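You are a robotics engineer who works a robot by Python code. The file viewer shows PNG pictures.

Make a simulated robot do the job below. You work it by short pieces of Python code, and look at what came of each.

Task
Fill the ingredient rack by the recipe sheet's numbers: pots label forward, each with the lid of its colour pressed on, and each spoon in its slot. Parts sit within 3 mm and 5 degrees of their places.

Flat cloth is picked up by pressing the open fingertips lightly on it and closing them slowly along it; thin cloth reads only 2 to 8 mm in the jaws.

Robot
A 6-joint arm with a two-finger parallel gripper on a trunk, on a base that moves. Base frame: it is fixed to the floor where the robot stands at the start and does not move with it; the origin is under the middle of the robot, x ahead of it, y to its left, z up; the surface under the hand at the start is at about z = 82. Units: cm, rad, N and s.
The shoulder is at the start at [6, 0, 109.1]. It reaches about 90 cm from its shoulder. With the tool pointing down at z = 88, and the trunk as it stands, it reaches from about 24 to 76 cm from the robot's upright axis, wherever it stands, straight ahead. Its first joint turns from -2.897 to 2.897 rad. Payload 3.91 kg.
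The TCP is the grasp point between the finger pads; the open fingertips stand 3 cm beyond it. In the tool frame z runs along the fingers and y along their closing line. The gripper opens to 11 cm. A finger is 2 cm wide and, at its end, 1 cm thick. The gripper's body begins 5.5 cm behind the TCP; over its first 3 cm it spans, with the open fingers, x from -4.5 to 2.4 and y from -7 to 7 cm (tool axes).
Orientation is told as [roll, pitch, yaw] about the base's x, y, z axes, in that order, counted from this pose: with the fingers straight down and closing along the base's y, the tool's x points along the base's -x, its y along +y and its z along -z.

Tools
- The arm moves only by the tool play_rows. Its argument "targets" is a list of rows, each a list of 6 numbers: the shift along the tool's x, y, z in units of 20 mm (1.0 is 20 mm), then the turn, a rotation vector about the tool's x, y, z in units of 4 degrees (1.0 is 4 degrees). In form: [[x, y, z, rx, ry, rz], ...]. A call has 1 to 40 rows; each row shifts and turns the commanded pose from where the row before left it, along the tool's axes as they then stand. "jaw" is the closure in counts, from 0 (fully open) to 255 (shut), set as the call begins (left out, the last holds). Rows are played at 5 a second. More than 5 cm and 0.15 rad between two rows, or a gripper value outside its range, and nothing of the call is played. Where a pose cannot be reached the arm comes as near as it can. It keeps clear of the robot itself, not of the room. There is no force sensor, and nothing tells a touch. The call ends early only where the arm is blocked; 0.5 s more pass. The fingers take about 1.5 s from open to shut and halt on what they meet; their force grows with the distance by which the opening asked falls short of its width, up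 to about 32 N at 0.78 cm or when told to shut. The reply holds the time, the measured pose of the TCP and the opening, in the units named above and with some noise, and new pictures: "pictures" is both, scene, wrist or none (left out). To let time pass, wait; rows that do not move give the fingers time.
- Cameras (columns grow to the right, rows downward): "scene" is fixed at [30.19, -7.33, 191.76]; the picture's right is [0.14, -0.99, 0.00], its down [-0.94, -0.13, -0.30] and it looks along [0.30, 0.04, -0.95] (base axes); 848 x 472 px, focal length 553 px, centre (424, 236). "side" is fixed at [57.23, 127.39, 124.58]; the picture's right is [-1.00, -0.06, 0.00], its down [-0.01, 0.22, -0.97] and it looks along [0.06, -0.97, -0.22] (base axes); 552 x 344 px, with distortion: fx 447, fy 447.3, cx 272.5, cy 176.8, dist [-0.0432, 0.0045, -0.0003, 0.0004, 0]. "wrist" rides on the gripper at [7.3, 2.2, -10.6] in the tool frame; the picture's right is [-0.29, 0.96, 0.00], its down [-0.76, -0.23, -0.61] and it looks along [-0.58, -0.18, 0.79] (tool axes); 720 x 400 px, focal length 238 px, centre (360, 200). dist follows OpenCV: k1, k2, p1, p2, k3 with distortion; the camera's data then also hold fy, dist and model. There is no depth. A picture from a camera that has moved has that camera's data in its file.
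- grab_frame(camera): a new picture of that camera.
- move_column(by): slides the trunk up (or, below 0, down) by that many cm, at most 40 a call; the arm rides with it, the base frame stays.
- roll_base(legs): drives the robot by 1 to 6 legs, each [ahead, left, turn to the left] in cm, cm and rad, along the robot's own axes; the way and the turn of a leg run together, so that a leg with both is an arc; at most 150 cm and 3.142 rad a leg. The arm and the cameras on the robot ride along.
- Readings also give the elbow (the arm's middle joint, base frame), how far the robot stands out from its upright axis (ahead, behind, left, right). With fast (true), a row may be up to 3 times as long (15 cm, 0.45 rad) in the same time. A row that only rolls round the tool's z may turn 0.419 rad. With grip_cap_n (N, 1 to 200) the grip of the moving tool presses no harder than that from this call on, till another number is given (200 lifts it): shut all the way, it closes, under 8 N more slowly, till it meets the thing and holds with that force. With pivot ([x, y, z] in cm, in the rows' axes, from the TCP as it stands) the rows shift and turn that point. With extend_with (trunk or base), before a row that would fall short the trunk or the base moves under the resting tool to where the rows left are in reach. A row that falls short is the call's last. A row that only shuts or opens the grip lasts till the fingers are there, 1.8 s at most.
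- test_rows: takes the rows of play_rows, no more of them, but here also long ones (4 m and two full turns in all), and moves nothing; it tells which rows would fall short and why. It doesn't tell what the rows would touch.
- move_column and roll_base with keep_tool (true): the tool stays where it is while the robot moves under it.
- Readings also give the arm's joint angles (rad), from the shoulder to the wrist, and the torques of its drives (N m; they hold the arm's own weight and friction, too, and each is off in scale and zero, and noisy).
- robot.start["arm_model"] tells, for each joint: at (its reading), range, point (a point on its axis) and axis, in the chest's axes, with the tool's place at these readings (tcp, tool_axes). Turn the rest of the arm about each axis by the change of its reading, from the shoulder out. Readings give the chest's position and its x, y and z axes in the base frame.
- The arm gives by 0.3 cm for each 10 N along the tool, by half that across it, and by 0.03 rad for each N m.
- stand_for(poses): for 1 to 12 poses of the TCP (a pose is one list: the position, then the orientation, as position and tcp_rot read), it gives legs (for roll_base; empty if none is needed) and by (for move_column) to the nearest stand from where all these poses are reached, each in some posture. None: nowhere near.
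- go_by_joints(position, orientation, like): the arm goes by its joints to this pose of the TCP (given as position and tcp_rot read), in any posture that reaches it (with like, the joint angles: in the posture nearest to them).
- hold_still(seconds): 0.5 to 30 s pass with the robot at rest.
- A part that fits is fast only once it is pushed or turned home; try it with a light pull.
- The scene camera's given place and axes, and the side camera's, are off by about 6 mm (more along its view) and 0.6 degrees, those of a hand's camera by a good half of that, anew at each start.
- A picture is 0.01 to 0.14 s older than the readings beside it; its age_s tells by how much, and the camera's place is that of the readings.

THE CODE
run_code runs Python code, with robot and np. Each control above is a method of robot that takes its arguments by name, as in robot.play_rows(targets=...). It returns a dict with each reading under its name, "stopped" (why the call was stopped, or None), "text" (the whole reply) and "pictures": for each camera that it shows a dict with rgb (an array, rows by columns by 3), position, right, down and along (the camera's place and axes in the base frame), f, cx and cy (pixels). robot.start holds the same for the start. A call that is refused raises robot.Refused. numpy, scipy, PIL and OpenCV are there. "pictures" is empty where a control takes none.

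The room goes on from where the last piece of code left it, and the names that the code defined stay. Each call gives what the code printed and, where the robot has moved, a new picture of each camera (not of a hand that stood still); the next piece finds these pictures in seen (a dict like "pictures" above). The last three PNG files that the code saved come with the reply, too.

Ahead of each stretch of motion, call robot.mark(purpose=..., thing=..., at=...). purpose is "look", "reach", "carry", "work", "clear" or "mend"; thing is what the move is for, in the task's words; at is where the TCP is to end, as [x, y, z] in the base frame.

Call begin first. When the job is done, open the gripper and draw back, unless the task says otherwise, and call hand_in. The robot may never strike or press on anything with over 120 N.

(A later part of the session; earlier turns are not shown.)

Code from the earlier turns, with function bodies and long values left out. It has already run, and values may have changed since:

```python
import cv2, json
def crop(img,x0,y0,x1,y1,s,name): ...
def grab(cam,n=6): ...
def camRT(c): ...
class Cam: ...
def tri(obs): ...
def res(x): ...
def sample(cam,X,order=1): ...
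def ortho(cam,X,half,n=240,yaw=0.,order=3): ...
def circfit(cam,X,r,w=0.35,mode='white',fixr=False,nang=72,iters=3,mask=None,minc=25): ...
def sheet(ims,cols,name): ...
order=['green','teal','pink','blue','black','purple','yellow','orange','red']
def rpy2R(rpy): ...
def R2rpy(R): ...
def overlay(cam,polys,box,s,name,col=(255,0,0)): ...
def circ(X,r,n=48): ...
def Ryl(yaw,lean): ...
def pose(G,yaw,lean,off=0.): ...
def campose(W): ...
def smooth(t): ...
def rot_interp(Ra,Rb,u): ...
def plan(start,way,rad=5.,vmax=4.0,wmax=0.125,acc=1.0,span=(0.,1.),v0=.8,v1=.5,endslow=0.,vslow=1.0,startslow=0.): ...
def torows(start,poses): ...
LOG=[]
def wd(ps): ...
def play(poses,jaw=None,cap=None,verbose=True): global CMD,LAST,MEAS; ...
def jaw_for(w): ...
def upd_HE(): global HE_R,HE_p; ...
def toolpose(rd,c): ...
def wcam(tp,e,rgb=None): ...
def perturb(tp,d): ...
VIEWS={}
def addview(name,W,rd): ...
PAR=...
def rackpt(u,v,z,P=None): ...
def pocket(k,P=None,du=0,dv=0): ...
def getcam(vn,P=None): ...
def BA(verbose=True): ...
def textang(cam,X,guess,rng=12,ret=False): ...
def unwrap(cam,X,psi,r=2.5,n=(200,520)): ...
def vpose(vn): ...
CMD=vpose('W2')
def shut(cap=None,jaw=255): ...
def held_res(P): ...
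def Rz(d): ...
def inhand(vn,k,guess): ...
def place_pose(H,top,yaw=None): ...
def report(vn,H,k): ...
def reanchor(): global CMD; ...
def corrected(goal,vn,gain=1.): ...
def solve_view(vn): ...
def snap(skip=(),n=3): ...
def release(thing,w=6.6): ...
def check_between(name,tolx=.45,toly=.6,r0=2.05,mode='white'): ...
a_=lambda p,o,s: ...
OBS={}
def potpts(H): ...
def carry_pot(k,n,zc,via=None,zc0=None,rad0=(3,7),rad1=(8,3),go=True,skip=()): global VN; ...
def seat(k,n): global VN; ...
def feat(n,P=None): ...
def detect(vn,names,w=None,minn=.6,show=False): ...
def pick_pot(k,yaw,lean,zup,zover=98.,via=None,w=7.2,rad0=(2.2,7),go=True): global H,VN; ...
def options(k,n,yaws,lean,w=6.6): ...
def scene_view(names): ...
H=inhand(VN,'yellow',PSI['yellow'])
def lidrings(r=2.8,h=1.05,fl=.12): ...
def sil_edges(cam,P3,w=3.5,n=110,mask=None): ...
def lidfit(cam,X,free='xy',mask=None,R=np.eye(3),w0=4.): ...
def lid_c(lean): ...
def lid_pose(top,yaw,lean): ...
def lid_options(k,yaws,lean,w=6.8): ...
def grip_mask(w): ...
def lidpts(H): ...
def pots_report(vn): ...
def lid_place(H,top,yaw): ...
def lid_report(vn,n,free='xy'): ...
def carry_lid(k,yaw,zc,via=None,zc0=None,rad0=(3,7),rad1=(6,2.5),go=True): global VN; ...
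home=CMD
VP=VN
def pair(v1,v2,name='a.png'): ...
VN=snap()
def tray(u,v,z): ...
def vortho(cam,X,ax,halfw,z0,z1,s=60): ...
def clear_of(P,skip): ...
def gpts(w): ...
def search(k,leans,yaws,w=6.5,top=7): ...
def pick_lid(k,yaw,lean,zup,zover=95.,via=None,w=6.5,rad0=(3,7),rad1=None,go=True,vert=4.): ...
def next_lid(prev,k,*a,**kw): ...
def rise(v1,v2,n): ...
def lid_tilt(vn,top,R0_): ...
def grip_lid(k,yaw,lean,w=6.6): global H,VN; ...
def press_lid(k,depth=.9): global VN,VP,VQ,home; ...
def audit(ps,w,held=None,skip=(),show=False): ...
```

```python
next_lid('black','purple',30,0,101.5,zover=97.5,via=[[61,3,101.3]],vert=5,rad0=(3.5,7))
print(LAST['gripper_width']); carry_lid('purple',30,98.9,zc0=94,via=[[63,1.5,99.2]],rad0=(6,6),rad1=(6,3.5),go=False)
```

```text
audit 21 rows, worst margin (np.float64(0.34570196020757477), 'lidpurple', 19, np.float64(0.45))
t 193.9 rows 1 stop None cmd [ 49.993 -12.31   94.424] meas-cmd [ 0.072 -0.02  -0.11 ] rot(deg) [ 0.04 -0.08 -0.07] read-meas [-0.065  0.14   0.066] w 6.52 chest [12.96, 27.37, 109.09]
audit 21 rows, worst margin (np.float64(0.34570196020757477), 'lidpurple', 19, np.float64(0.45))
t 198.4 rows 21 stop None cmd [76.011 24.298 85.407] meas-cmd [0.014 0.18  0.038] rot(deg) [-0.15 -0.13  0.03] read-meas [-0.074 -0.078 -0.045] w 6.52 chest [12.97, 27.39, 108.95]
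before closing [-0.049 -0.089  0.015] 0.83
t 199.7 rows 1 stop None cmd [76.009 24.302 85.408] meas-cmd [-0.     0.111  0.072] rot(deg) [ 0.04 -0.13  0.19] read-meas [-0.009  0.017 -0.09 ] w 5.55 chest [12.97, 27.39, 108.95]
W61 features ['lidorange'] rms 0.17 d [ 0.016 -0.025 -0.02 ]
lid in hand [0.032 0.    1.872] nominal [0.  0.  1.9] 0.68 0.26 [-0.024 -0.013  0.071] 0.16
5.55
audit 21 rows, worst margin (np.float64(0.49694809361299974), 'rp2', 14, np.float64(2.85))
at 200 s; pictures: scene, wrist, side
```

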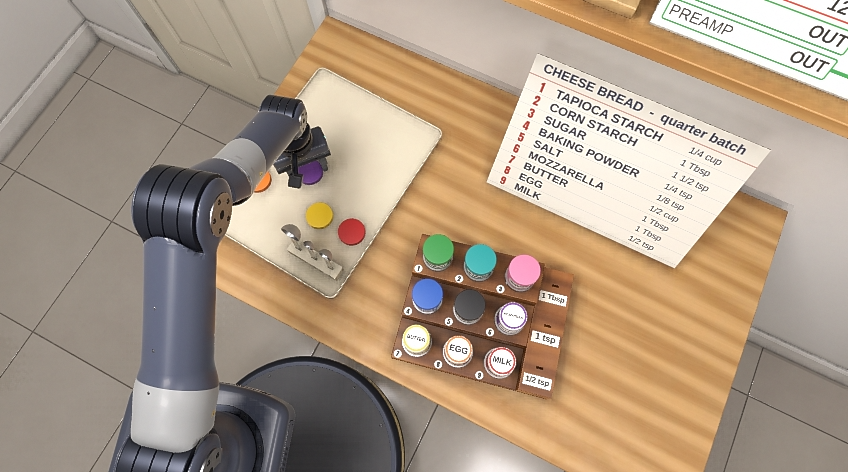

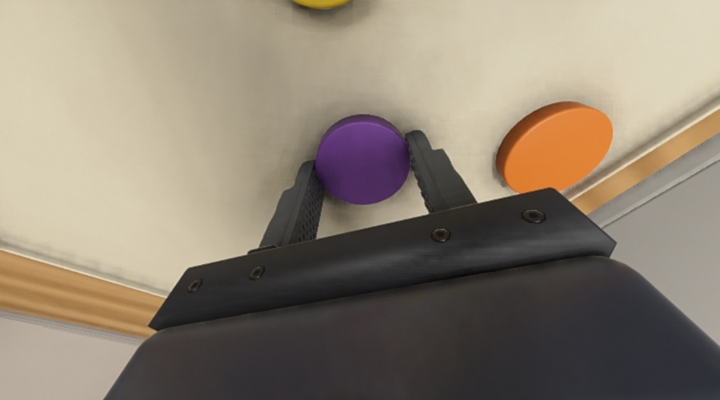

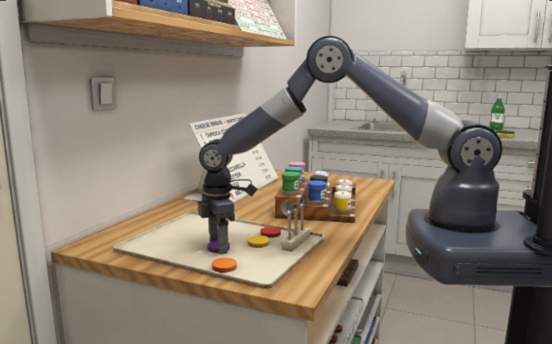

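```python
carry_lid('purple',30,98.9,zc0=94,via=[[63,1.5,99.2]],rad0=(6,6),rad1=(6,3.5))
press_lid('purple')
VERB=True; pick_lid('yellow',25,-14,101.5,zover=99,via=[[62,3,101.5]],vert=7,rad0=(3.5,7),rad1=7,go=False); VERB=False
```

```text
audit 21 rows, worst margin (np.float64(0.49694809361299974), 'rp2', 14, np.float64(2.85))
t 205.0 rows 21 stop None cmd [ 49.067 -20.299  95.921] meas-cmd [ 0.03  -0.039 -0.047] rot(deg) [ 0.05 -0.1   0.12] read-meas [-0.067 -0.042  0.066] w 5.55 chest [12.9, 27.23, 109.09]
W62 features ['sm4', 'sm5', 'sm6', 'rp7', 'rp8'] rms 0.11 d [-0.017 -0.002 -0.009]
lid top - pot top [-0.02 -0.06  1.73] slip(tool) (array([ 0.  , -0.01, -0.  ]), np.float64(0.48), 0.33) axis [-0.002 -0.001  1.   ] true-cmd [-0.02 -0.06 -0.02] torq [-1.55, -22.86, 0.85, -7.15, 0.14, 0.23, -0.1]
lid top - pot top [-0.02 -0.06  1.73] slip(tool) (array([ 0.  , -0.01, -0.  ]), np.float64(0.48), 0.33) axis [-0.002 -0.001  1.   ] true-cmd [-0.02 -0.06 -0.02] torq [-1.55, -22.86, 0.85, -7.15, 0.14, 0.23, -0.1]
t 206.5 rows 7 stop None cmd [ 49.08  -20.261  93.484] meas-cmd [0.088 0.024 0.931] rot(deg) [-0.05 -0.04  0.01] read-meas [ 0.042  0.067 -0.055] w 5.55 chest [12.8, 27.48, 109.14]
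W63 features ['sm3', 'sm4', 'sm5', 'sm6', 'rp7', 'rp8'] rms 0.12 d [-0.088 -0.046 -0.006]
lid top - pot top [0.04 0.05 0.21] slip(tool) (array([-0.  , -0.01,  0.  ]), np.float64(0.58), 0.38) axis [-0.     0.001  1.   ] true-cmd [0.02 0.01 0.9 ] torq [-1.49, -11.3, 0.8, -2.47, 0.36, -0.43, -0.13]
t 207.4 rows 3 stop None cmd [ 49.08  -20.261  94.864] meas-cmd [ 0.158 -0.078 -0.209] rot(deg) [ 0.23  0.02 -0.02] read-meas [0.052 0.049 0.125] w 5.55 chest [12.99, 27.34, 109.04]
W64 features ['sm4', 'sm5', 'sm6', 'rp7', 'rp8'] rms 0.14 d [-0.035 -0.009 -0.046]
lid top - pot top [ 0.16 -0.02  0.5 ] slip(tool) (array([-0.  , -0.01,  0.  ]), np.float64(0.64), 0.33) axis [ 0.    -0.003  1.   ] true-cmd [ 0.15 -0.06 -0.19] torq [-1.62, -22.59, 0.72, -7.65, 0.14, 0.11, -0.12]
hand rose 0.29 pot followed by fraction 1.0 misfit stay/follow 410 30
t 208.0 rows 2 stop None cmd [ 49.08  -20.261  94.334] meas-cmd [ 0.089 -0.014  0.151] rot(deg) [ 0.09 -0.17  0.07] read-meas [ 0.091 -0.056  0.005] w 5.55 chest [12.99, 27.36, 109.07]
W65 features ['sm3', 'sm4', 'sm5', 'sm6', 'rp7', 'rp8'] rms 0.14 d [-0.047 -0.007 -0.062]
lid top - pot top [ 0.1  -0.01  0.25] slip(tool) (array([-0.  , -0.01,  0.  ]), np.float64(0.62), 0.36) axis [-0.002 -0.     1.   ] true-cmd [ 0.09 -0.05  0.09] torq [-0.05, -19.57, 0.71, -5.92, -0.05, 0.05, -0.18]
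0 [ 49.1 -20.3  95.4] 0.43 rp6 need 0.0
1 [ 49.1 -20.3  97.3] 0.63 rp6 need 0.0
2 [ 49.5 -19.5 100. ] 2.53 rp3 need 0.52
3 [ 51.2 -16.5 101.3] 2.95 rp3 need 2.08
4 [ 53.1 -13.1 101.5] 3.62 rp2 need 2.34
5 [ 55.   -9.7 101.5] 3.55 rp2 need 2.34
6 [ 56.9  -6.2 101.5] 3.54 rp2 need 2.34
7 [ 58.8  -2.8 101.5] 3.52 rp1 need 2.34
8 [ 60.5   0.6 101.4] 3.49 rp1 need 2.34
9 [ 62.    4.2 101.2] 3.84 rp1 need 2.34
10 [ 63.3   7.9 100.8] 5.77 rp1 need 2.33
11 [ 64.4  11.6 100.3] 6.31 spt need 2.32
12 [65.4 15.3 99.7] 4.79 spT need 2.31
13 [66.3 18.6 97.9] 3.1 spT need 2.05
14 [66.7 20.3 95. ] 2.81 spT need 1.23
15 [66.8 20.6 92.2] 3.26 spT need 0.74
16 [66.8 20.6 90.2] 3.68 spT need 0.44
17 [66.8 20.6 88.7] 2.27 lidyellow need 0.27
18 [66.8 20.6 87.4] 1.07 lidyellow need 0.16
19 [66.8 20.6 86.2] 0.46 lidyellow need 0.1
20 [66.8 20.6 85.5] 0.46 lidyellow need 0.06
audit 21 rows, worst margin (np.float64(0.363259198534707), 'lidyellow', 19, np.float64(0.46))
at 208 s; pictures: scene, wrist, side, a.png
```

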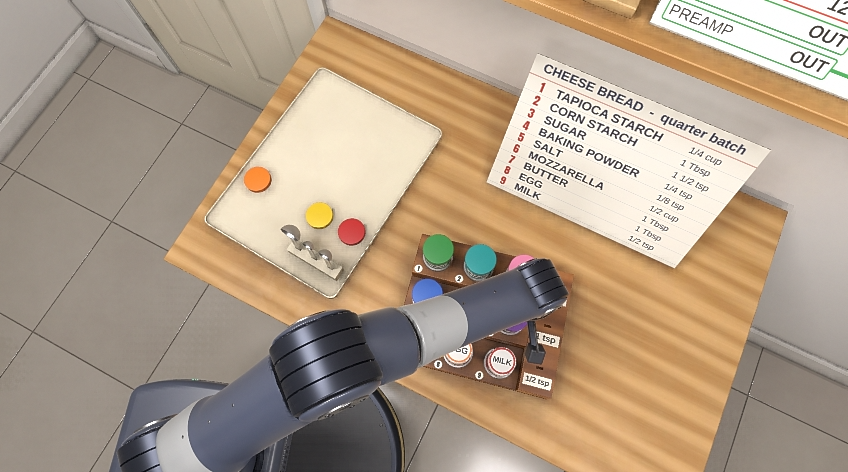

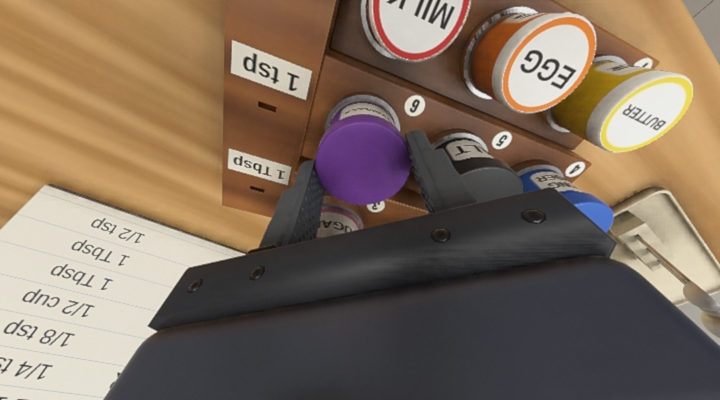

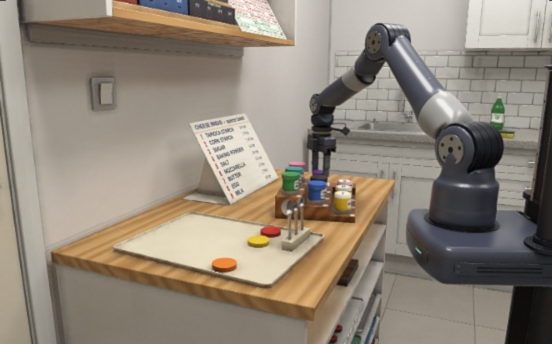

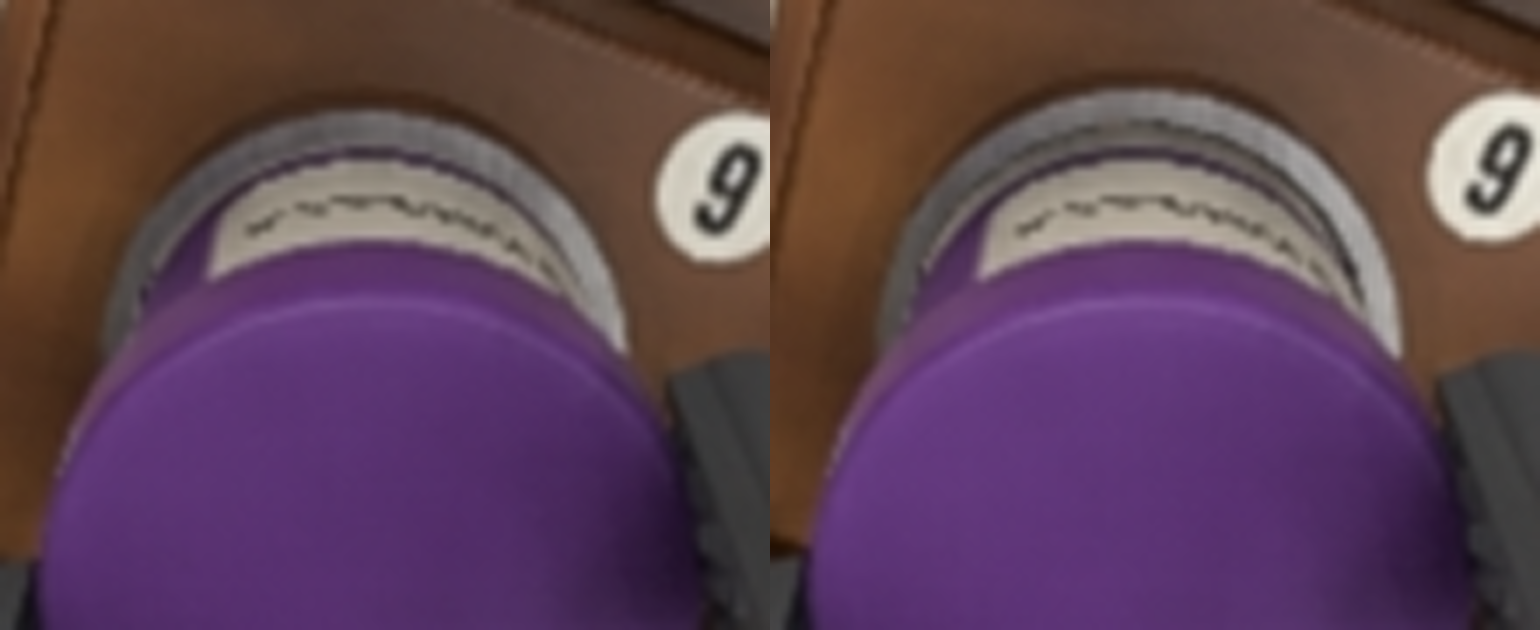

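```python
next_lid('purple','yellow',25,-14,101.5,zover=99,via=[[62,3,101.5]],vert=7,rad0=(3.5,7),rad1=7)
print(LAST['gripper_width']); VERB=True; carry_lid('yellow',25,96.3,zc0=96.5,via=[[60,7,97.5]],rad0=(5,6),rad1=(6,3.5),go=False); VERB=False
```

```text
audit 21 rows, worst margin (np.float64(0.363259198534707), 'lidyellow', 19, np.float64(0.46))
t 208.6 rows 1 stop None cmd [ 49.08  -20.261  94.334] meas-cmd [ 0.135  0.123 -0.142] rot(deg) [ 0.07 -0.15  0.07] read-meas [-0.116 -0.032  0.098] w 6.55 chest [12.99, 27.35, 109.05]
audit 21 rows, worst margin (np.float64(0.363259198534707), 'lidyellow', 19, np.float64(0.46))
t 213.4 rows 21 stop None cmd [66.808 20.557 85.549] meas-cmd [0.106 0.1   0.009] rot(deg) [ 0.16 -0.27  0.14] read-meas [ 0.026 -0.046 -0.018] w 6.57 chest [13.03, 27.43, 109.05]
before closing [ 0.061 -0.052  0.012] 0.75
t 214.4 rows 1 stop None cmd [66.812 20.56  85.55 ] meas-cmd [ 0.18   0.086 -0.133] rot(deg) [-0.01 -0.02  0.08] read-meas [-0.062 -0.015  0.133] w 5.47 chest [13.02, 27.42, 109.05]
W66 features ['lidred'] rms 0.23 d [-0.046 -0.002 -0.003]
lid in hand [-0.031 -0.019  2.104] nominal [-0.071  0.     2.087] 0.51 0.23 [ 0.075 -0.02  -0.153] 0.34
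5.47
0 [66.8 20.6 86.6] 1.81 lidred need 0.0
1 [66.8 20.6 88.6] 2.13 lidred need 0.0
2 [66.8 20.6 91.5] 3.38 lidred need 0.0
3 [66.7 20.4 95.3] 3.2 spT need 0.13
4 [65.6 18.2 98.2] 2.78 spT need 1.47
5 [63.9 14.8 99. ] 3.24 spT need 2.28
6 [62.1 11.3 99.2] 4.3 spt need 2.34
7 [59.8  8.2 99.3] 4.25 spt need 2.35
8 [57.   5.4 99.3] 4.57 rp1 need 2.35
9 [53.8  3.2 99.1] 3.62 rp1 need 2.34
10 [50.5  1.1 98.9] 3.16 rp4 need 2.33
11 [47.6 -0.7 98.6] 2.9 rp4 need 2.05
12 [45.3 -2.1 97.9] 2.36 rp4 need 1.6
13 [43.9 -2.9 96.6] 2.1 rp4 need 0.96
14 [43.5 -3.2 95.3] 2.22 rp4 need 0.58
15 [43.5 -3.2 94.3] 1.36 rp7 need 0.35
16 [43.5 -3.2 93.6] 0.72 rp7 need 0.21
audit 17 rows, worst margin (np.float64(0.5078475898614252), 'rp7', 16, np.float64(0.72))
at 214 s; pictures: scene, wrist, side
```

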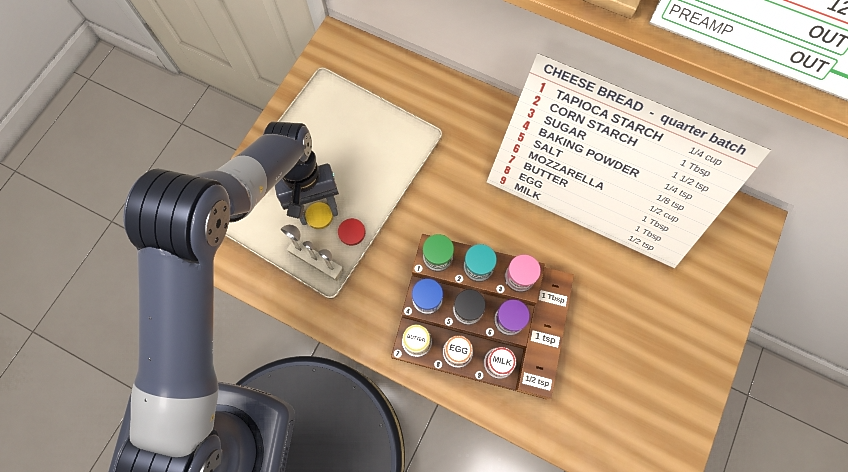

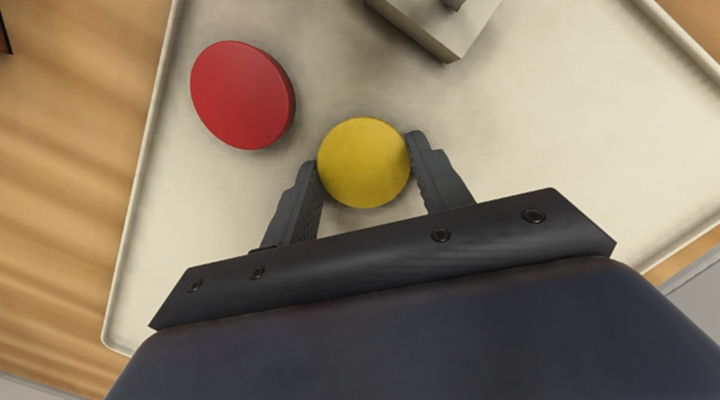

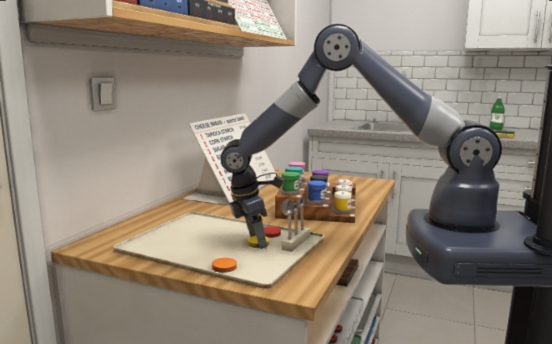

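```python
def side_rise(Da,Db,n):
    c1,c2=Cam(Da,PAR['ED']),Cam(Db,PAR['ED']); X=feat('rp%d'%n); a0=np.arctan2(*(c1.p-X)[1::-1]); a=a0+np.linspace(-1.,1.2,60); z=pocket(n)[2]+np.linspace(1.0 if n==7 else 3.6,4.4,40)
    Pp=np.stack(np.broadcast_arrays(X[0]+2.5*np.cos(a)[None],X[1]+2.5*np.sin(a)[None],z[:,None]),-1).reshape(-1,3); I1=sample(c1,Pp); ds=np.arange(-.2,.8,.05)
    e=[((I1-sample(c2,Pp+[0,0,d]))**2).mean() for d in ds]; d=ds[int(np.argmin(e))]; print('side camera: pot rose',round(d,2),np.round(e).astype(int))
    sheet([cv2.resize(D['rgb'][170:220,320:370],None,fx=15,fy=15,interpolation=cv2.INTER_CUBIC) for D in (Da,Db)],2,'b.png'); return d
def press_lid(k,depth=.9,side=False):
    global VN,home,VP,VQ,Da,Db
    n=order.index(k)+1; top,o=lid_report(VN,n)
    assert o is not None and np.linalg.norm(o['X']-top)<.12 and np.linalg.norm((top-feat('rp%d'%n))[:2])<.4
    home=corrected(lid_place(H,feat('rp%d'%n)+[0,0,.2],H['pyaw']),VN,.65); h0=CMD[0][2]-home[0][2]
    robot.mark(purpose="work",thing=k+" lid",at=home[0].round(1).tolist())
    play([(home[0]+[0,0,h],home[1]) for h in (.8*h0,.58*h0,.3*h0,0,-.45,-depth,-depth)]); LOG[-1]['free']=False
    VP=VN=snap(); top,o=lid_report(VN,n)
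    if side: Da=grab('side',4)
    assert (top-feat('rp%d'%n))[2]<.38 and np.linalg.norm(o['X']-top)<.15,'not home'
    play([(home[0]+[0,0,h],home[1]) for h in (-.3,.2,.5)]); LOG[-1]['free']=False
    VQ=VN=snap(); lid_report(VN,n); pair(VP,VQ)
    if side: Db=grab('side',4); assert side_rise(Da,Db,n)>.2,'pot did not follow'
    else: assert rise(VP,VQ,n)>.65,'pot did not follow'
    play([(home[0]+[0,0,h],home[1]) for h in (.15,-.05)]); LOG[-1]['free']=False
    VN=snap(); lid_report(VN,n); OBS['rp%d'%n]=(*PAR['rp%d'%n],2.8,feat('rp%d'%n)[2]+.25)
carry_lid('yellow',25,96.3,zc0=96.5,via=[[60,7,97.5]],rad0=(5,6),rad1=(6,3.5))
press_lid('yellow',side=True)
search('orange',[0,8],range(25,56,5),top=6)
```

```text
audit 17 rows, worst margin (np.float64(0.5078475898614252), 'rp7', 16, np.float64(0.72))
t 218.1 rows 17 stop None cmd [43.524 -3.194 93.598] meas-cmd [0.135 0.041 0.015] rot(deg) [ 0.17 -0.08 -0.02] read-meas [-0.06   0.062 -0.083] w 5.47 chest [12.83, 27.4, 108.98]
W67 features ['sm4', 'sm6', 'sm7', 'sm8', 'sm9', 'rp8', 'rp9'] rms 0.08 d [-0.038 -0.027  0.036]
lid top - pot top [0.07 0.05 1.76] slip(tool) (array([0.03, 0.  , 0.01]), np.float64(0.63), 0.3) axis [-0.001 -0.002  1.   ] true-cmd [0.07 0.04 0.01] torq [-1.56, -16.96, 0.84, -5.53, -0.12, 0.25, -0.12]
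lid top - pot top [0.07 0.05 1.76] slip(tool) (array([0.03, 0.  , 0.01]), np.float64(0.63), 0.3) axis [-0.001 -0.002  1.   ] true-cmd [0.07 0.04 0.01] torq [-1.56, -16.96, 0.84, -5.53, -0.12, 0.25, -0.12]
t 219.6 rows 7 stop None cmd [43.482 -3.221 91.141] meas-cmd [ 0.134 -0.012  0.879] rot(deg) [-0.01  0.07 -0.02] read-meas [-0.025 -0.037  0.02 ] w 5.47 chest [12.82, 27.39, 109.11]
W68 features ['sm4', 'sm6', 'sm7', 'sm8', 'sm9', 'rp8', 'rp9'] rms 0.12 d [-0.031  0.039 -0.011]
lid top - pot top [ 0.05 -0.02  0.17] slip(tool) (array([0.02, 0.01, 0.01]), np.float64(0.62), 0.34) axis [0.    0.001 1.   ] true-cmd [0.09 0.01 0.88] torq [-1.23, -8.08, 0.76, -2.02, 0.46, -0.72, -0.11]
t 220.8 rows 3 stop None cmd [43.482 -3.221 92.541] meas-cmd [-0.022  0.022 -0.017] rot(deg) [ 0.21 -0.1  -0.04] read-meas [-0.03  -0.071  0.066] w 5.47 chest [12.87, 27.41, 109.06]
W69 features ['sm4', 'sm6', 'sm7', 'sm8', 'sm9', 'rp8', 'rp9'] rms 0.08 d [ 0.034 -0.006 -0.009]
lid top - pot top [-0.04 -0.04  0.7 ] slip(tool) (array([ 0.03, -0.  ,  0.01]), np.float64(0.66), 0.34) axis [-0.003 -0.002  1.   ] true-cmd [-0.   -0.02  0.01] torq [-0.39, -16.94, 0.78, -4.78, -0.07, 0.39, -0.19]
side camera: pot rose 0.45 [293 266 240 213 186 159 134 110  88  69  54  43  36  33  35  42  53  70  91 116]
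t 221.4 rows 2 stop None cmd [43.482 -3.221 91.991] meas-cmd [ 0.05  -0.015  0.051] rot(deg) [ 0.21  0.04 -0.03] read-meas [ 0.069 -0.023  0.078] w 5.47 chest [12.86, 27.43, 109.07]
W70 features ['sm4', 'sm6', 'sm7', 'sm8', 'sm9', 'rp8', 'rp9'] rms 0.1 d [-0.047 -0.02  -0.025]
lid top - pot top [-0.01 -0.07  0.21] slip(tool) (array([0.02, 0.  , 0.01]), np.float64(0.65), 0.33) axis [-0.    -0.002  1.   ] true-cmd [ 0.04 -0.05  0.07] torq [-1.6, -15.26, 0.86, -5.28, -0.09, 0.07, -0.12]
orange [5.63, 0, 55, 2.25, 'rimL', 6.35, 'spT', 54.5]
orange [4.78, 0, 50, 1.91, 'rimL', 6.65, 'spT', 54.5]
orange [4.47, 8, 50, 1.79, 'rimL', 4.71, 'spT', 52.3]
orange [4.39, 8, 55, 2.12, 'rimL', 4.39, 'spT', 52.5]
orange [3.97, 0, 45, 1.59, 'rimL', 6.82, 'spT', 54.5]
orange [3.67, 8, 45, 1.47, 'rimL', 4.89, 'spT', 52.1]
at 221 s; pictures: scene, wrist, side, a.png, b.png
```

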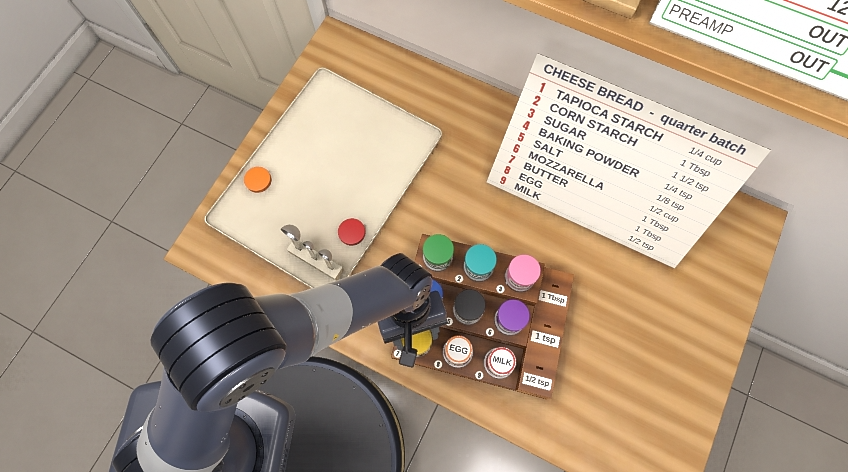

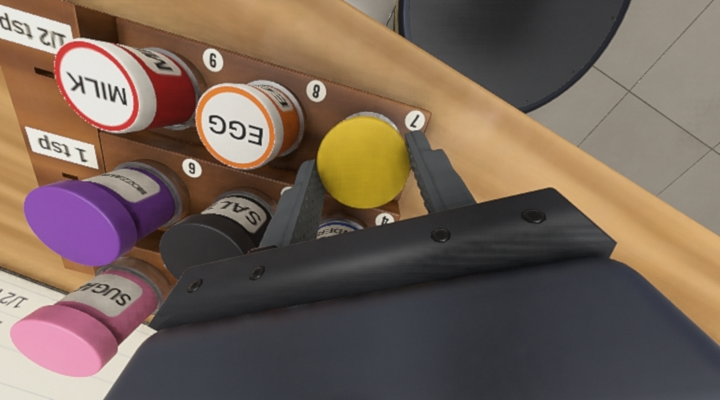

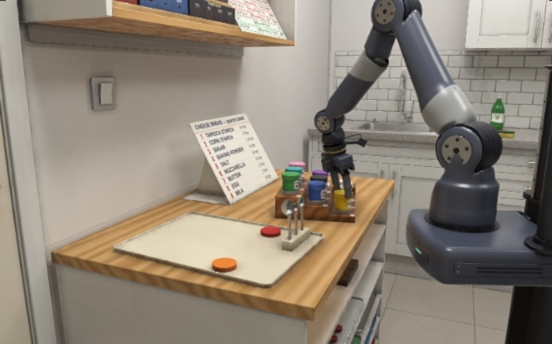

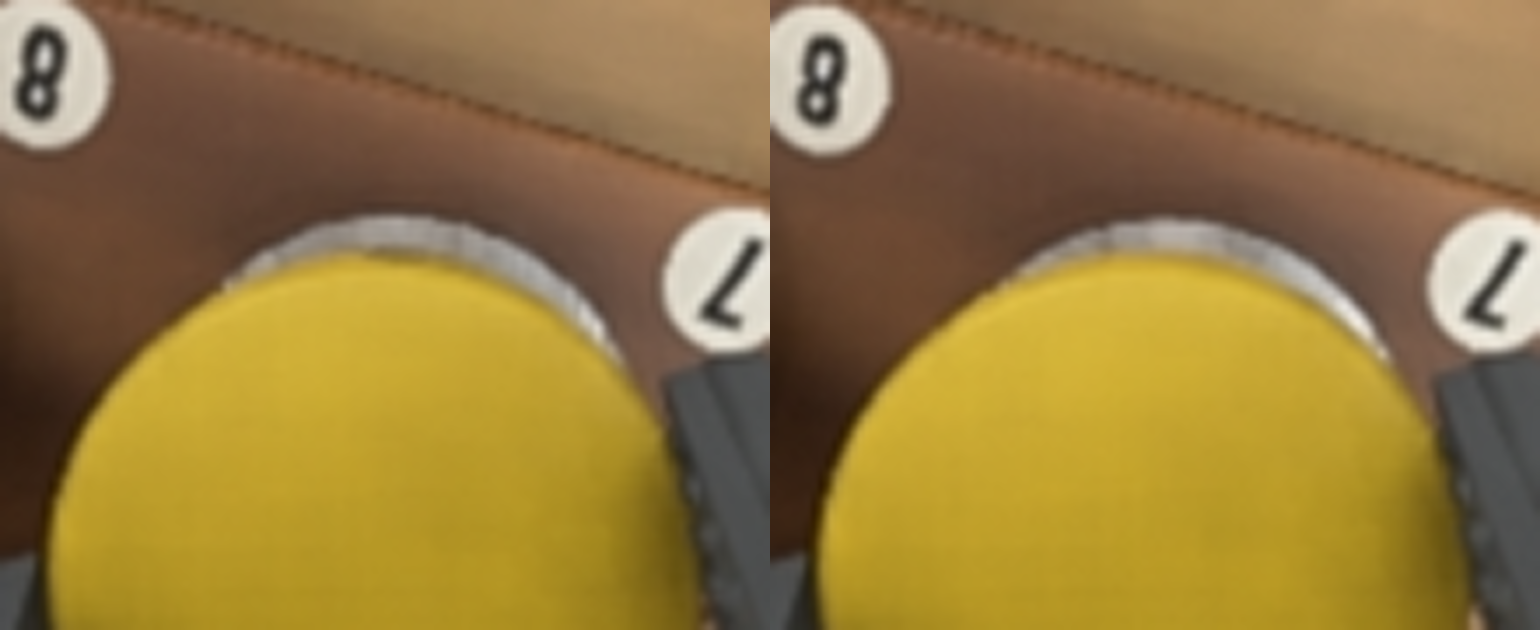

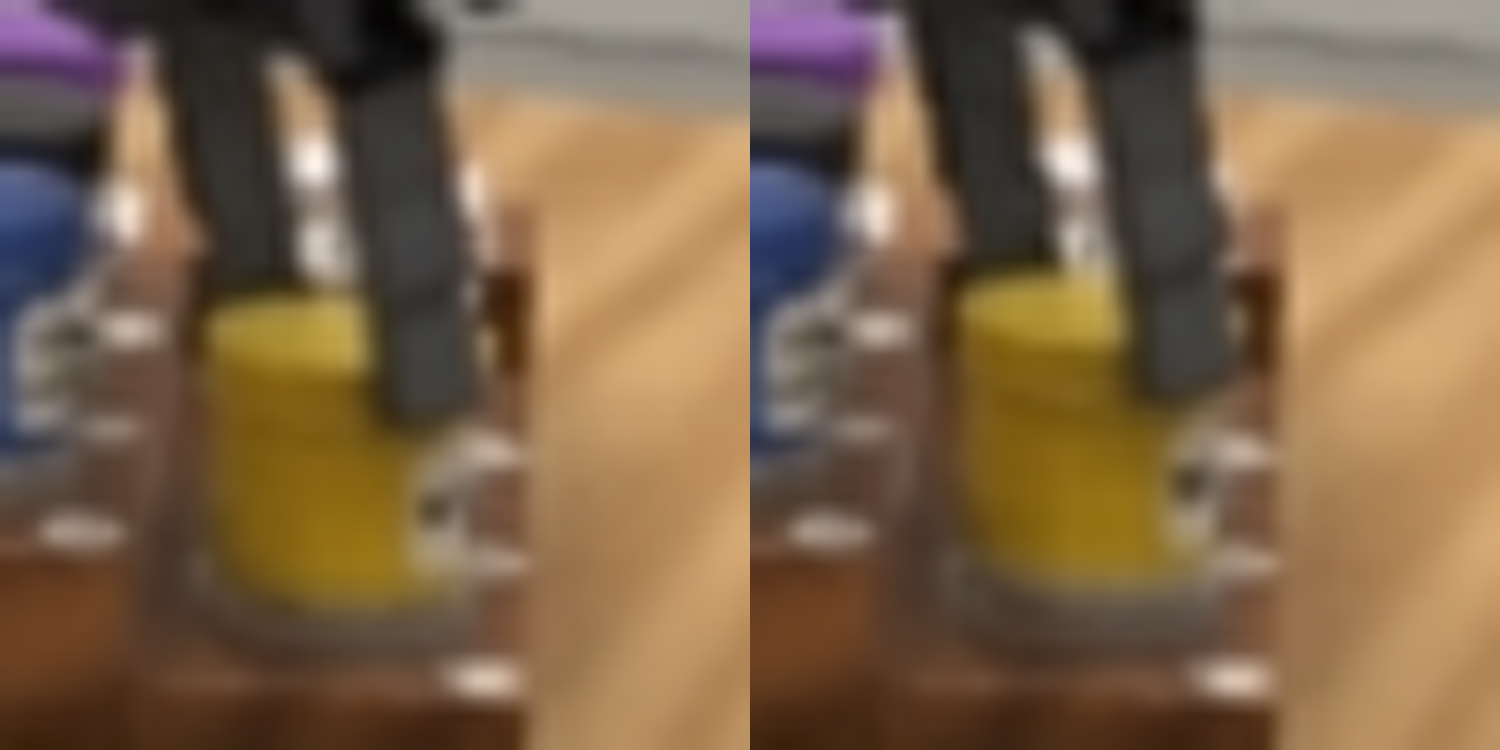

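```python
next_lid('yellow','orange',40,0,99.,zover=98.5,via=[[59,17,101.5]],vert=5,rad0=(3.5,7),rad1=8)
print(LAST['gripper_width']); VERB=True; carry_lid('orange',30,96.5,zc0=96,via=[[61,17,99.5]],rad0=(6,6),rad1=(6,3.5),go=False); VERB=False
```

```text
audit 22 rows, worst margin (np.float64(0.3537959619190927), 'lidorange', 20, np.float64(0.45))
t 222.1 rows 1 stop None cmd [43.482 -3.221 91.991] meas-cmd [-0.016  0.068 -0.056] rot(deg) [ 0.28  0.11 -0.05] read-meas [ 0.064 -0.127 -0.125] w 6.48 chest [12.87, 27.42, 109.06]
audit 22 rows, worst margin (np.float64(0.3537959619190927), 'lidorange', 20, np.float64(0.45))
t 227.6 rows 22 stop None cmd [72.779 35.052 85.407] meas-cmd [0.04  0.073 0.153] rot(deg) [-0.01 -0.07 -0.19] read-meas [-0.04  -0.005 -0.12 ] w 6.48 chest [12.96, 27.4, 109.09]
before closing [ 0.015 -0.032  0.093] 0.85
t 228.6 rows 1 stop None cmd [72.782 35.055 85.413] meas-cmd [0.045 0.096 0.168] rot(deg) [-0.06 -0.   -0.15] read-meas [-0.037 -0.011 -0.12 ] w 5.54 chest [12.94, 27.42, 109.09]
W71 features [] rms None d [0. 0. 0.]
lid in hand [0.019 0.001 2.02 ] nominal [0.  0.  1.9] 0.7 0.17 [ 0.005  0.004 -0.014] 0.19
5.54
0 [72.8 35.1 86.4] 1.27 rimL need 0.0
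1 [72.8 35.1 88.3] 1.33 rimL need 0.0
2 [72.8 35.1 91.2] 2.85 rimL need 0.0
3 [72.6 34.7 94.8] 5.75 rimL need 0.24
4 [71.3 32.8 97.8] 9 None need 1.36
5 [69.4 29.8 99. ] 8.52 spT need 2.16
6 [67.3 26.6 99.6] 5.62 spT need 2.27
7 [ 65.2  23.5 100.3] 3.6 spT need 2.27
8 [ 63.2  20.3 100.8] 3.11 spT need 2.28
9 [ 61.1  17.1 101.1] 3.18 spT need 2.29
10 [ 58.9  13.9 101.1] 3.93 spT need 2.3
11 [ 56.8  10.7 100.9] 4.08 spt need 2.29
12 [ 54.7   7.6 100.5] 4.47 spt need 2.29
13 [ 52.6   4.4 100.2] 5.62 rp4 need 2.29
14 [50.5  1.2 99.8] 4.18 rp4 need 2.29
15 [48.4 -2.  99.5] 3.84 rp4 need 2.29
16 [46.3 -5.1 99.2] 3.51 rp4 need 2.27
17 [44.5 -7.8 98.8] 3.35 rp4 need 1.96
18 [43.1 -9.9 97.9] 2.89 rp5 need 1.49
19 [ 42.3 -11.   96.5] 2.44 rp5 need 0.89
20 [ 42.2 -11.3  95.2] 2.29 rp8 need 0.53
21 [ 42.1 -11.3  94.2] 1.34 rp8 need 0.32
22 [ 42.1 -11.3  93.6] 0.72 rp8 need 0.19
audit 23 rows, worst margin (np.float64(0.5233675143008842), 'rp8', 22, np.float64(0.72))
at 229 s; pictures: scene, wrist, side
```

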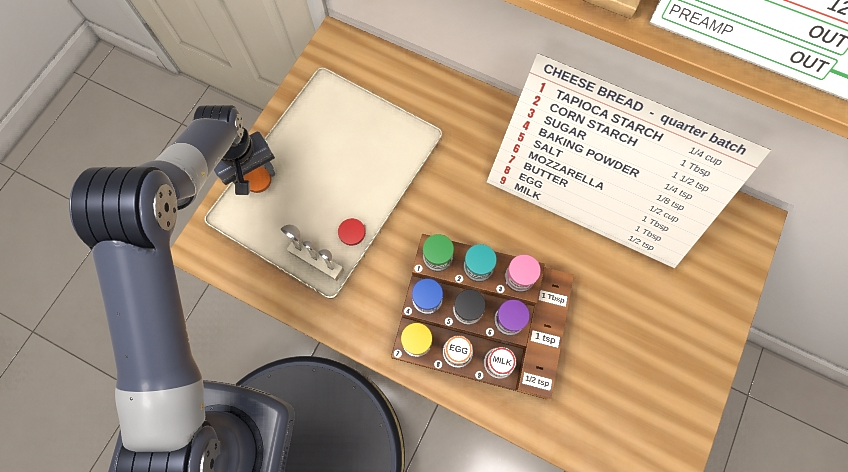

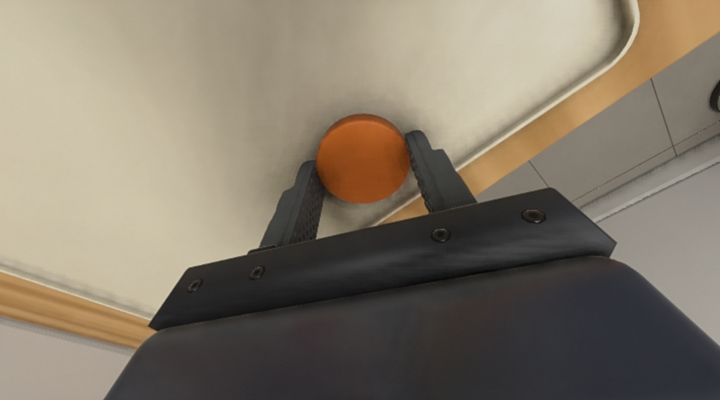

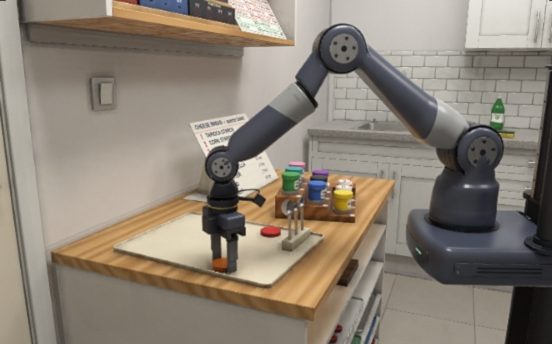

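```python
carry_lid('orange',30,96.5,zc0=96,via=[[61,17,99.5]],rad0=(6,6),rad1=(6,3.5))
press_lid('orange')
search('red',[-8,-12,-15,-18],range(22,42,3),top=8)
VERB=True; pick_lid('red',28,-15,99.,zover=100,via=[[55,2,101.3]],vert=8,rad0=(3.5,7),rad1=6,go=False); VERB=False
```

```text
audit 23 rows, worst margin (np.float64(0.5233675143008842), 'rp8', 22, np.float64(0.72))
t 234.3 rows 23 stop None cmd [ 42.148 -11.317  93.569] meas-cmd [ 0.144 -0.01  -0.026] rot(deg) [ 0.27 -0.11  0.4 ] read-meas [-0.042 -0.084  0.028] w 5.54 chest [12.88, 27.39, 109.02]
W72 features ['sm6', 'sm7', 'sm8', 'sm9', 'rp9'] rms 0.08 d [-0.06  -0.026 -0.061]
lid top - pot top [ 0.07 -0.07  1.68] slip(tool) (array([-0.01, -0.  ,  0.  ]), np.float64(0.66), 0.3) axis [-0.002 -0.005  1.   ] true-cmd [ 0.06 -0.07 -0.07] torq [-1.32, -18.6, 0.7, -5.81, 0.1, 0.1, -0.12]
lid top - pot top [ 0.07 -0.07  1.68] slip(tool) (array([-0.01, -0.  ,  0.  ]), np.float64(0.66), 0.3) axis [-0.002 -0.005  1.   ] true-cmd [ 0.06 -0.07 -0.07] torq [-1.32, -18.6, 0.7, -5.81, 0.1, 0.1, -0.12]
t 235.8 rows 7 stop None cmd [ 42.111 -11.27   91.164] meas-cmd [0.08  0.029 0.931] rot(deg) [ 0.13 -0.22  0.16] read-meas [-0.101 -0.139  0.005] w 5.54 chest [12.82, 27.42, 109.03]
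W73 features ['sm5', 'sm6', 'sm7', 'sm8', 'sm9', 'rp9'] rms 0.09 d [ 0.014 -0.003 -0.034]
lid top - pot top [ 0.01 -0.    0.25] slip(tool) (array([-0.01,  0.  ,  0.  ]), np.float64(0.58), 0.31) axis [-0.002  0.002  1.   ] true-cmd [ 0.04 -0.04  0.9 ] torq [-0.9, -8.31, 0.8, -2.31, 0.08, -0.82, -0.15]
t 236.8 rows 3 stop None cmd [ 42.111 -11.27   92.564] meas-cmd [ 0.037 -0.035 -0.253] rot(deg) [ 0.09 -0.2   0.11] read-meas [-0.088 -0.045  0.279] w 5.54 chest [12.91, 27.38, 108.97]
W74 features ['sm5', 'sm6', 'sm7', 'sm8', 'sm9', 'rp9'] rms 0.08 d [-0.007 -0.016 -0.042]
lid top - pot top [-0.05 -0.03  0.59] slip(tool) (array([-0.01,  0.  , -0.  ]), np.float64(0.6), 0.32) axis [-0.003  0.003  1.   ] true-cmd [-0.01 -0.07 -0.16] torq [-1.59, -18.37, 0.83, -5.83, 0.06, 0.17, -0.11]
hand rose 0.34 pot followed by fraction 1.0 misfit stay/follow 741 52
t 237.4 rows 2 stop None cmd [ 42.111 -11.27   92.014] meas-cmd [ 0.018 -0.071  0.081] rot(deg) [-0.06 -0.26  0.13] read-meas [ 0.03  -0.059 -0.006] w 5.54 chest [12.9, 27.39, 108.99]
W75 features ['sm5', 'sm6', 'sm7', 'sm8', 'sm9', 'rp9'] rms 0.06 d [-0.001  0.012 -0.008]
lid top - pot top [ 0.   -0.05  0.27] slip(tool) (array([-0.01, -0.  ,  0.  ]), np.float64(0.62), 0.31) axis [-0.004  0.004  1.   ] true-cmd [ 0.03 -0.09  0.07] torq [-1.65, -15.2, 0.84, -4.75, 0.14, 0.21, -0.11]
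red [1.99, -18, 31, 0.92, 'rimR', 1.99, 'spT', 52.1]
red [1.98, -15, 28, 0.8, 'rimR', 1.98, 'spT', 51.4]
red [1.94, -18, 28, 0.78, 'rimR', 1.97, 'spT', 52.3]
red [1.86, -18, 34, 1.06, 'rimR', 1.86, 'sph', 51.8]
red [1.81, -15, 31, 0.94, 'rimR', 1.81, 'sph', 51.2]
red [1.74, -12, 28, 0.82, 'rimR', 1.74, 'sph', 50.6]
red [1.73, -12, 25, 0.69, 'rimR', 1.96, 'spT', 50.7]
red [1.67, -15, 25, 0.67, 'rimR', 1.96, 'spT', 51.6]
0 [ 42.1 -11.3  93.1] 0.4 rp8 need 0.0
1 [ 42.1 -11.3  95.1] 0.79 rp8 need 0.0
2 [ 42.8 -10.5  97.8] 2.5 rp5 need 0.62
3 [45.2 -8.  99.4] 3.09 rp5 need 2.08
4 [ 48.   -5.2 100. ] 4.16 rp5 need 2.35
5 [ 50.7  -2.4 100.5] 3.81 rp1 need 2.36
6 [ 53.4   0.5 100.9] 3.11 rp1 need 2.37
7 [ 56.    3.4 100.9] 3.18 rp1 need 2.38
8 [ 58.6   6.4 100.8] 4.19 rp1 need 2.38
9 [ 61.1   9.5 100.4] 5.09 spt need 2.36
10 [63.2 12.1 98.5] 4.21 spt need 2.05
11 [64.1 13.2 95.3] 3.62 sph need 1.23
12 [64.2 13.3 92.4] 3.03 sph need 0.74
13 [64.2 13.3 90.3] 2.85 spT need 0.44
14 [64.2 13.3 88.8] 2.2 spT need 0.27
15 [64.2 13.3 87.5] 1.1 lidred need 0.16
16 [64.2 13.3 86.2] 0.46 lidred need 0.1
17 [64.2 13.3 85.6] 0.46 lidred need 0.06
audit 18 rows, worst margin (np.float64(0.3651975313372448), 'lidred', 16, np.float64(0.46))
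at 237 s; pictures: scene, wrist, side, a.png
```

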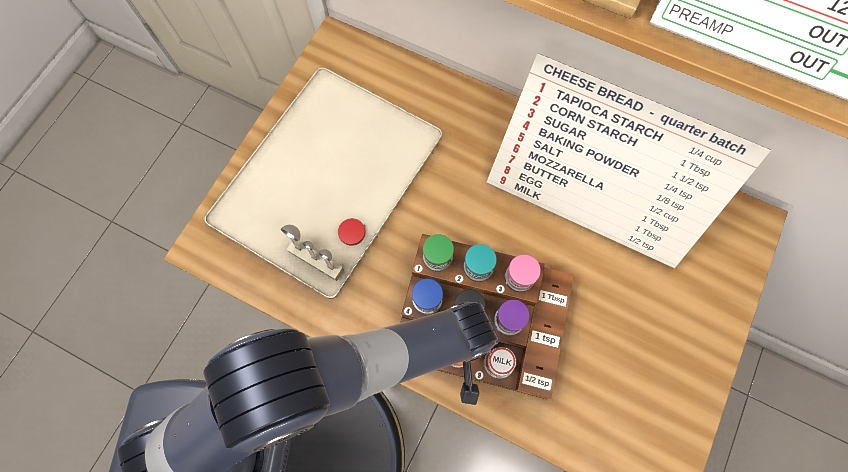

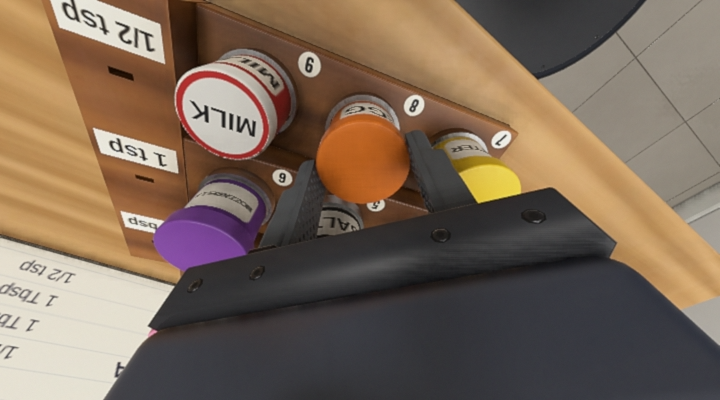

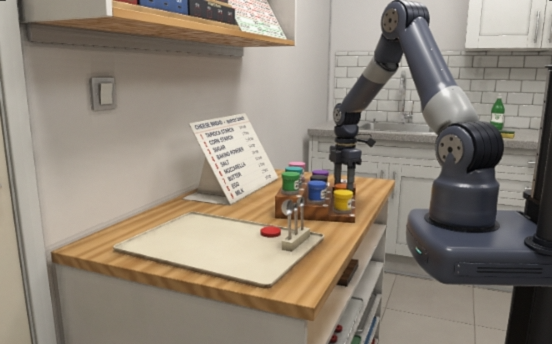

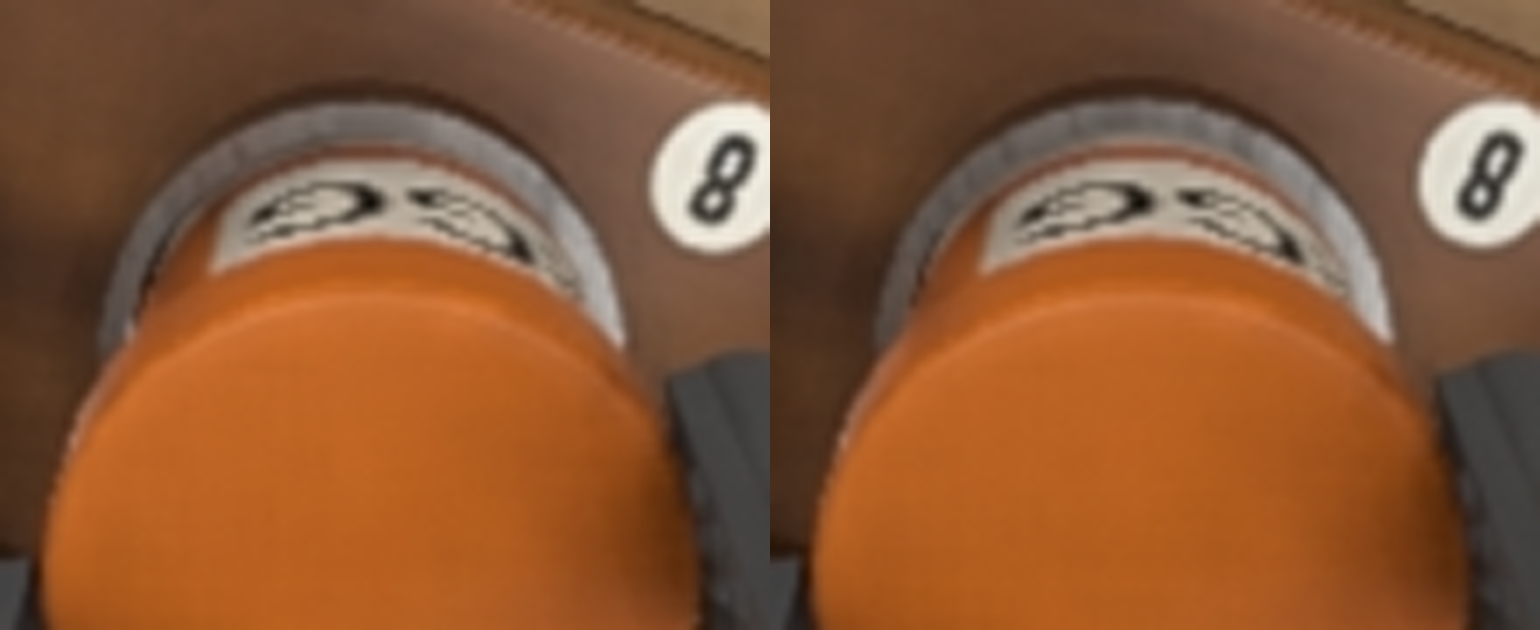

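```python
for v in VIEWS.values():
    if v['kind']=='w' and int(v['rd']['time'])>129: v['late']=True
zs=PAR['rack'][5]; RY=PAR['rack'][2]
print([ (lambda d:(round(d@[np.cos(RY),np.sin(RY)],2),round(d@[-np.sin(RY),np.cos(RY)],2)))(np.array(p)-PAR['rack'][:2]) for p in [(56.75,-28.46),(48.96,-27.52)]])
ims=[]
for u_,vs in [(8.5,('W50','W65','W13','W10')),(.5,('W65','W13','W32','W60')),(-7.5,('W32','W75','W22','W45'))]:
    for v in vs:
        im=ortho(getcam(v),rackpt(u_,-15,zs),1.5,360,RY); cv2.putText(im,v,(5,20),0,.6,(255,255,255),1)
        for t in range(-3,4): cv2.line(im,(180+60*t,350),(180+60*t,359),(0,255,0),1); cv2.line(im,(350,180+60*t),(359,180+60*t),(0,255,0),1)
        ims.append(im)
sheet(ims,4,'a.png')
```

```text
[(np.float64(8.56), np.float64(-15.16)), (np.float64(0.72), np.float64(-15.17))]
at 237 s; pictures: a.png
```

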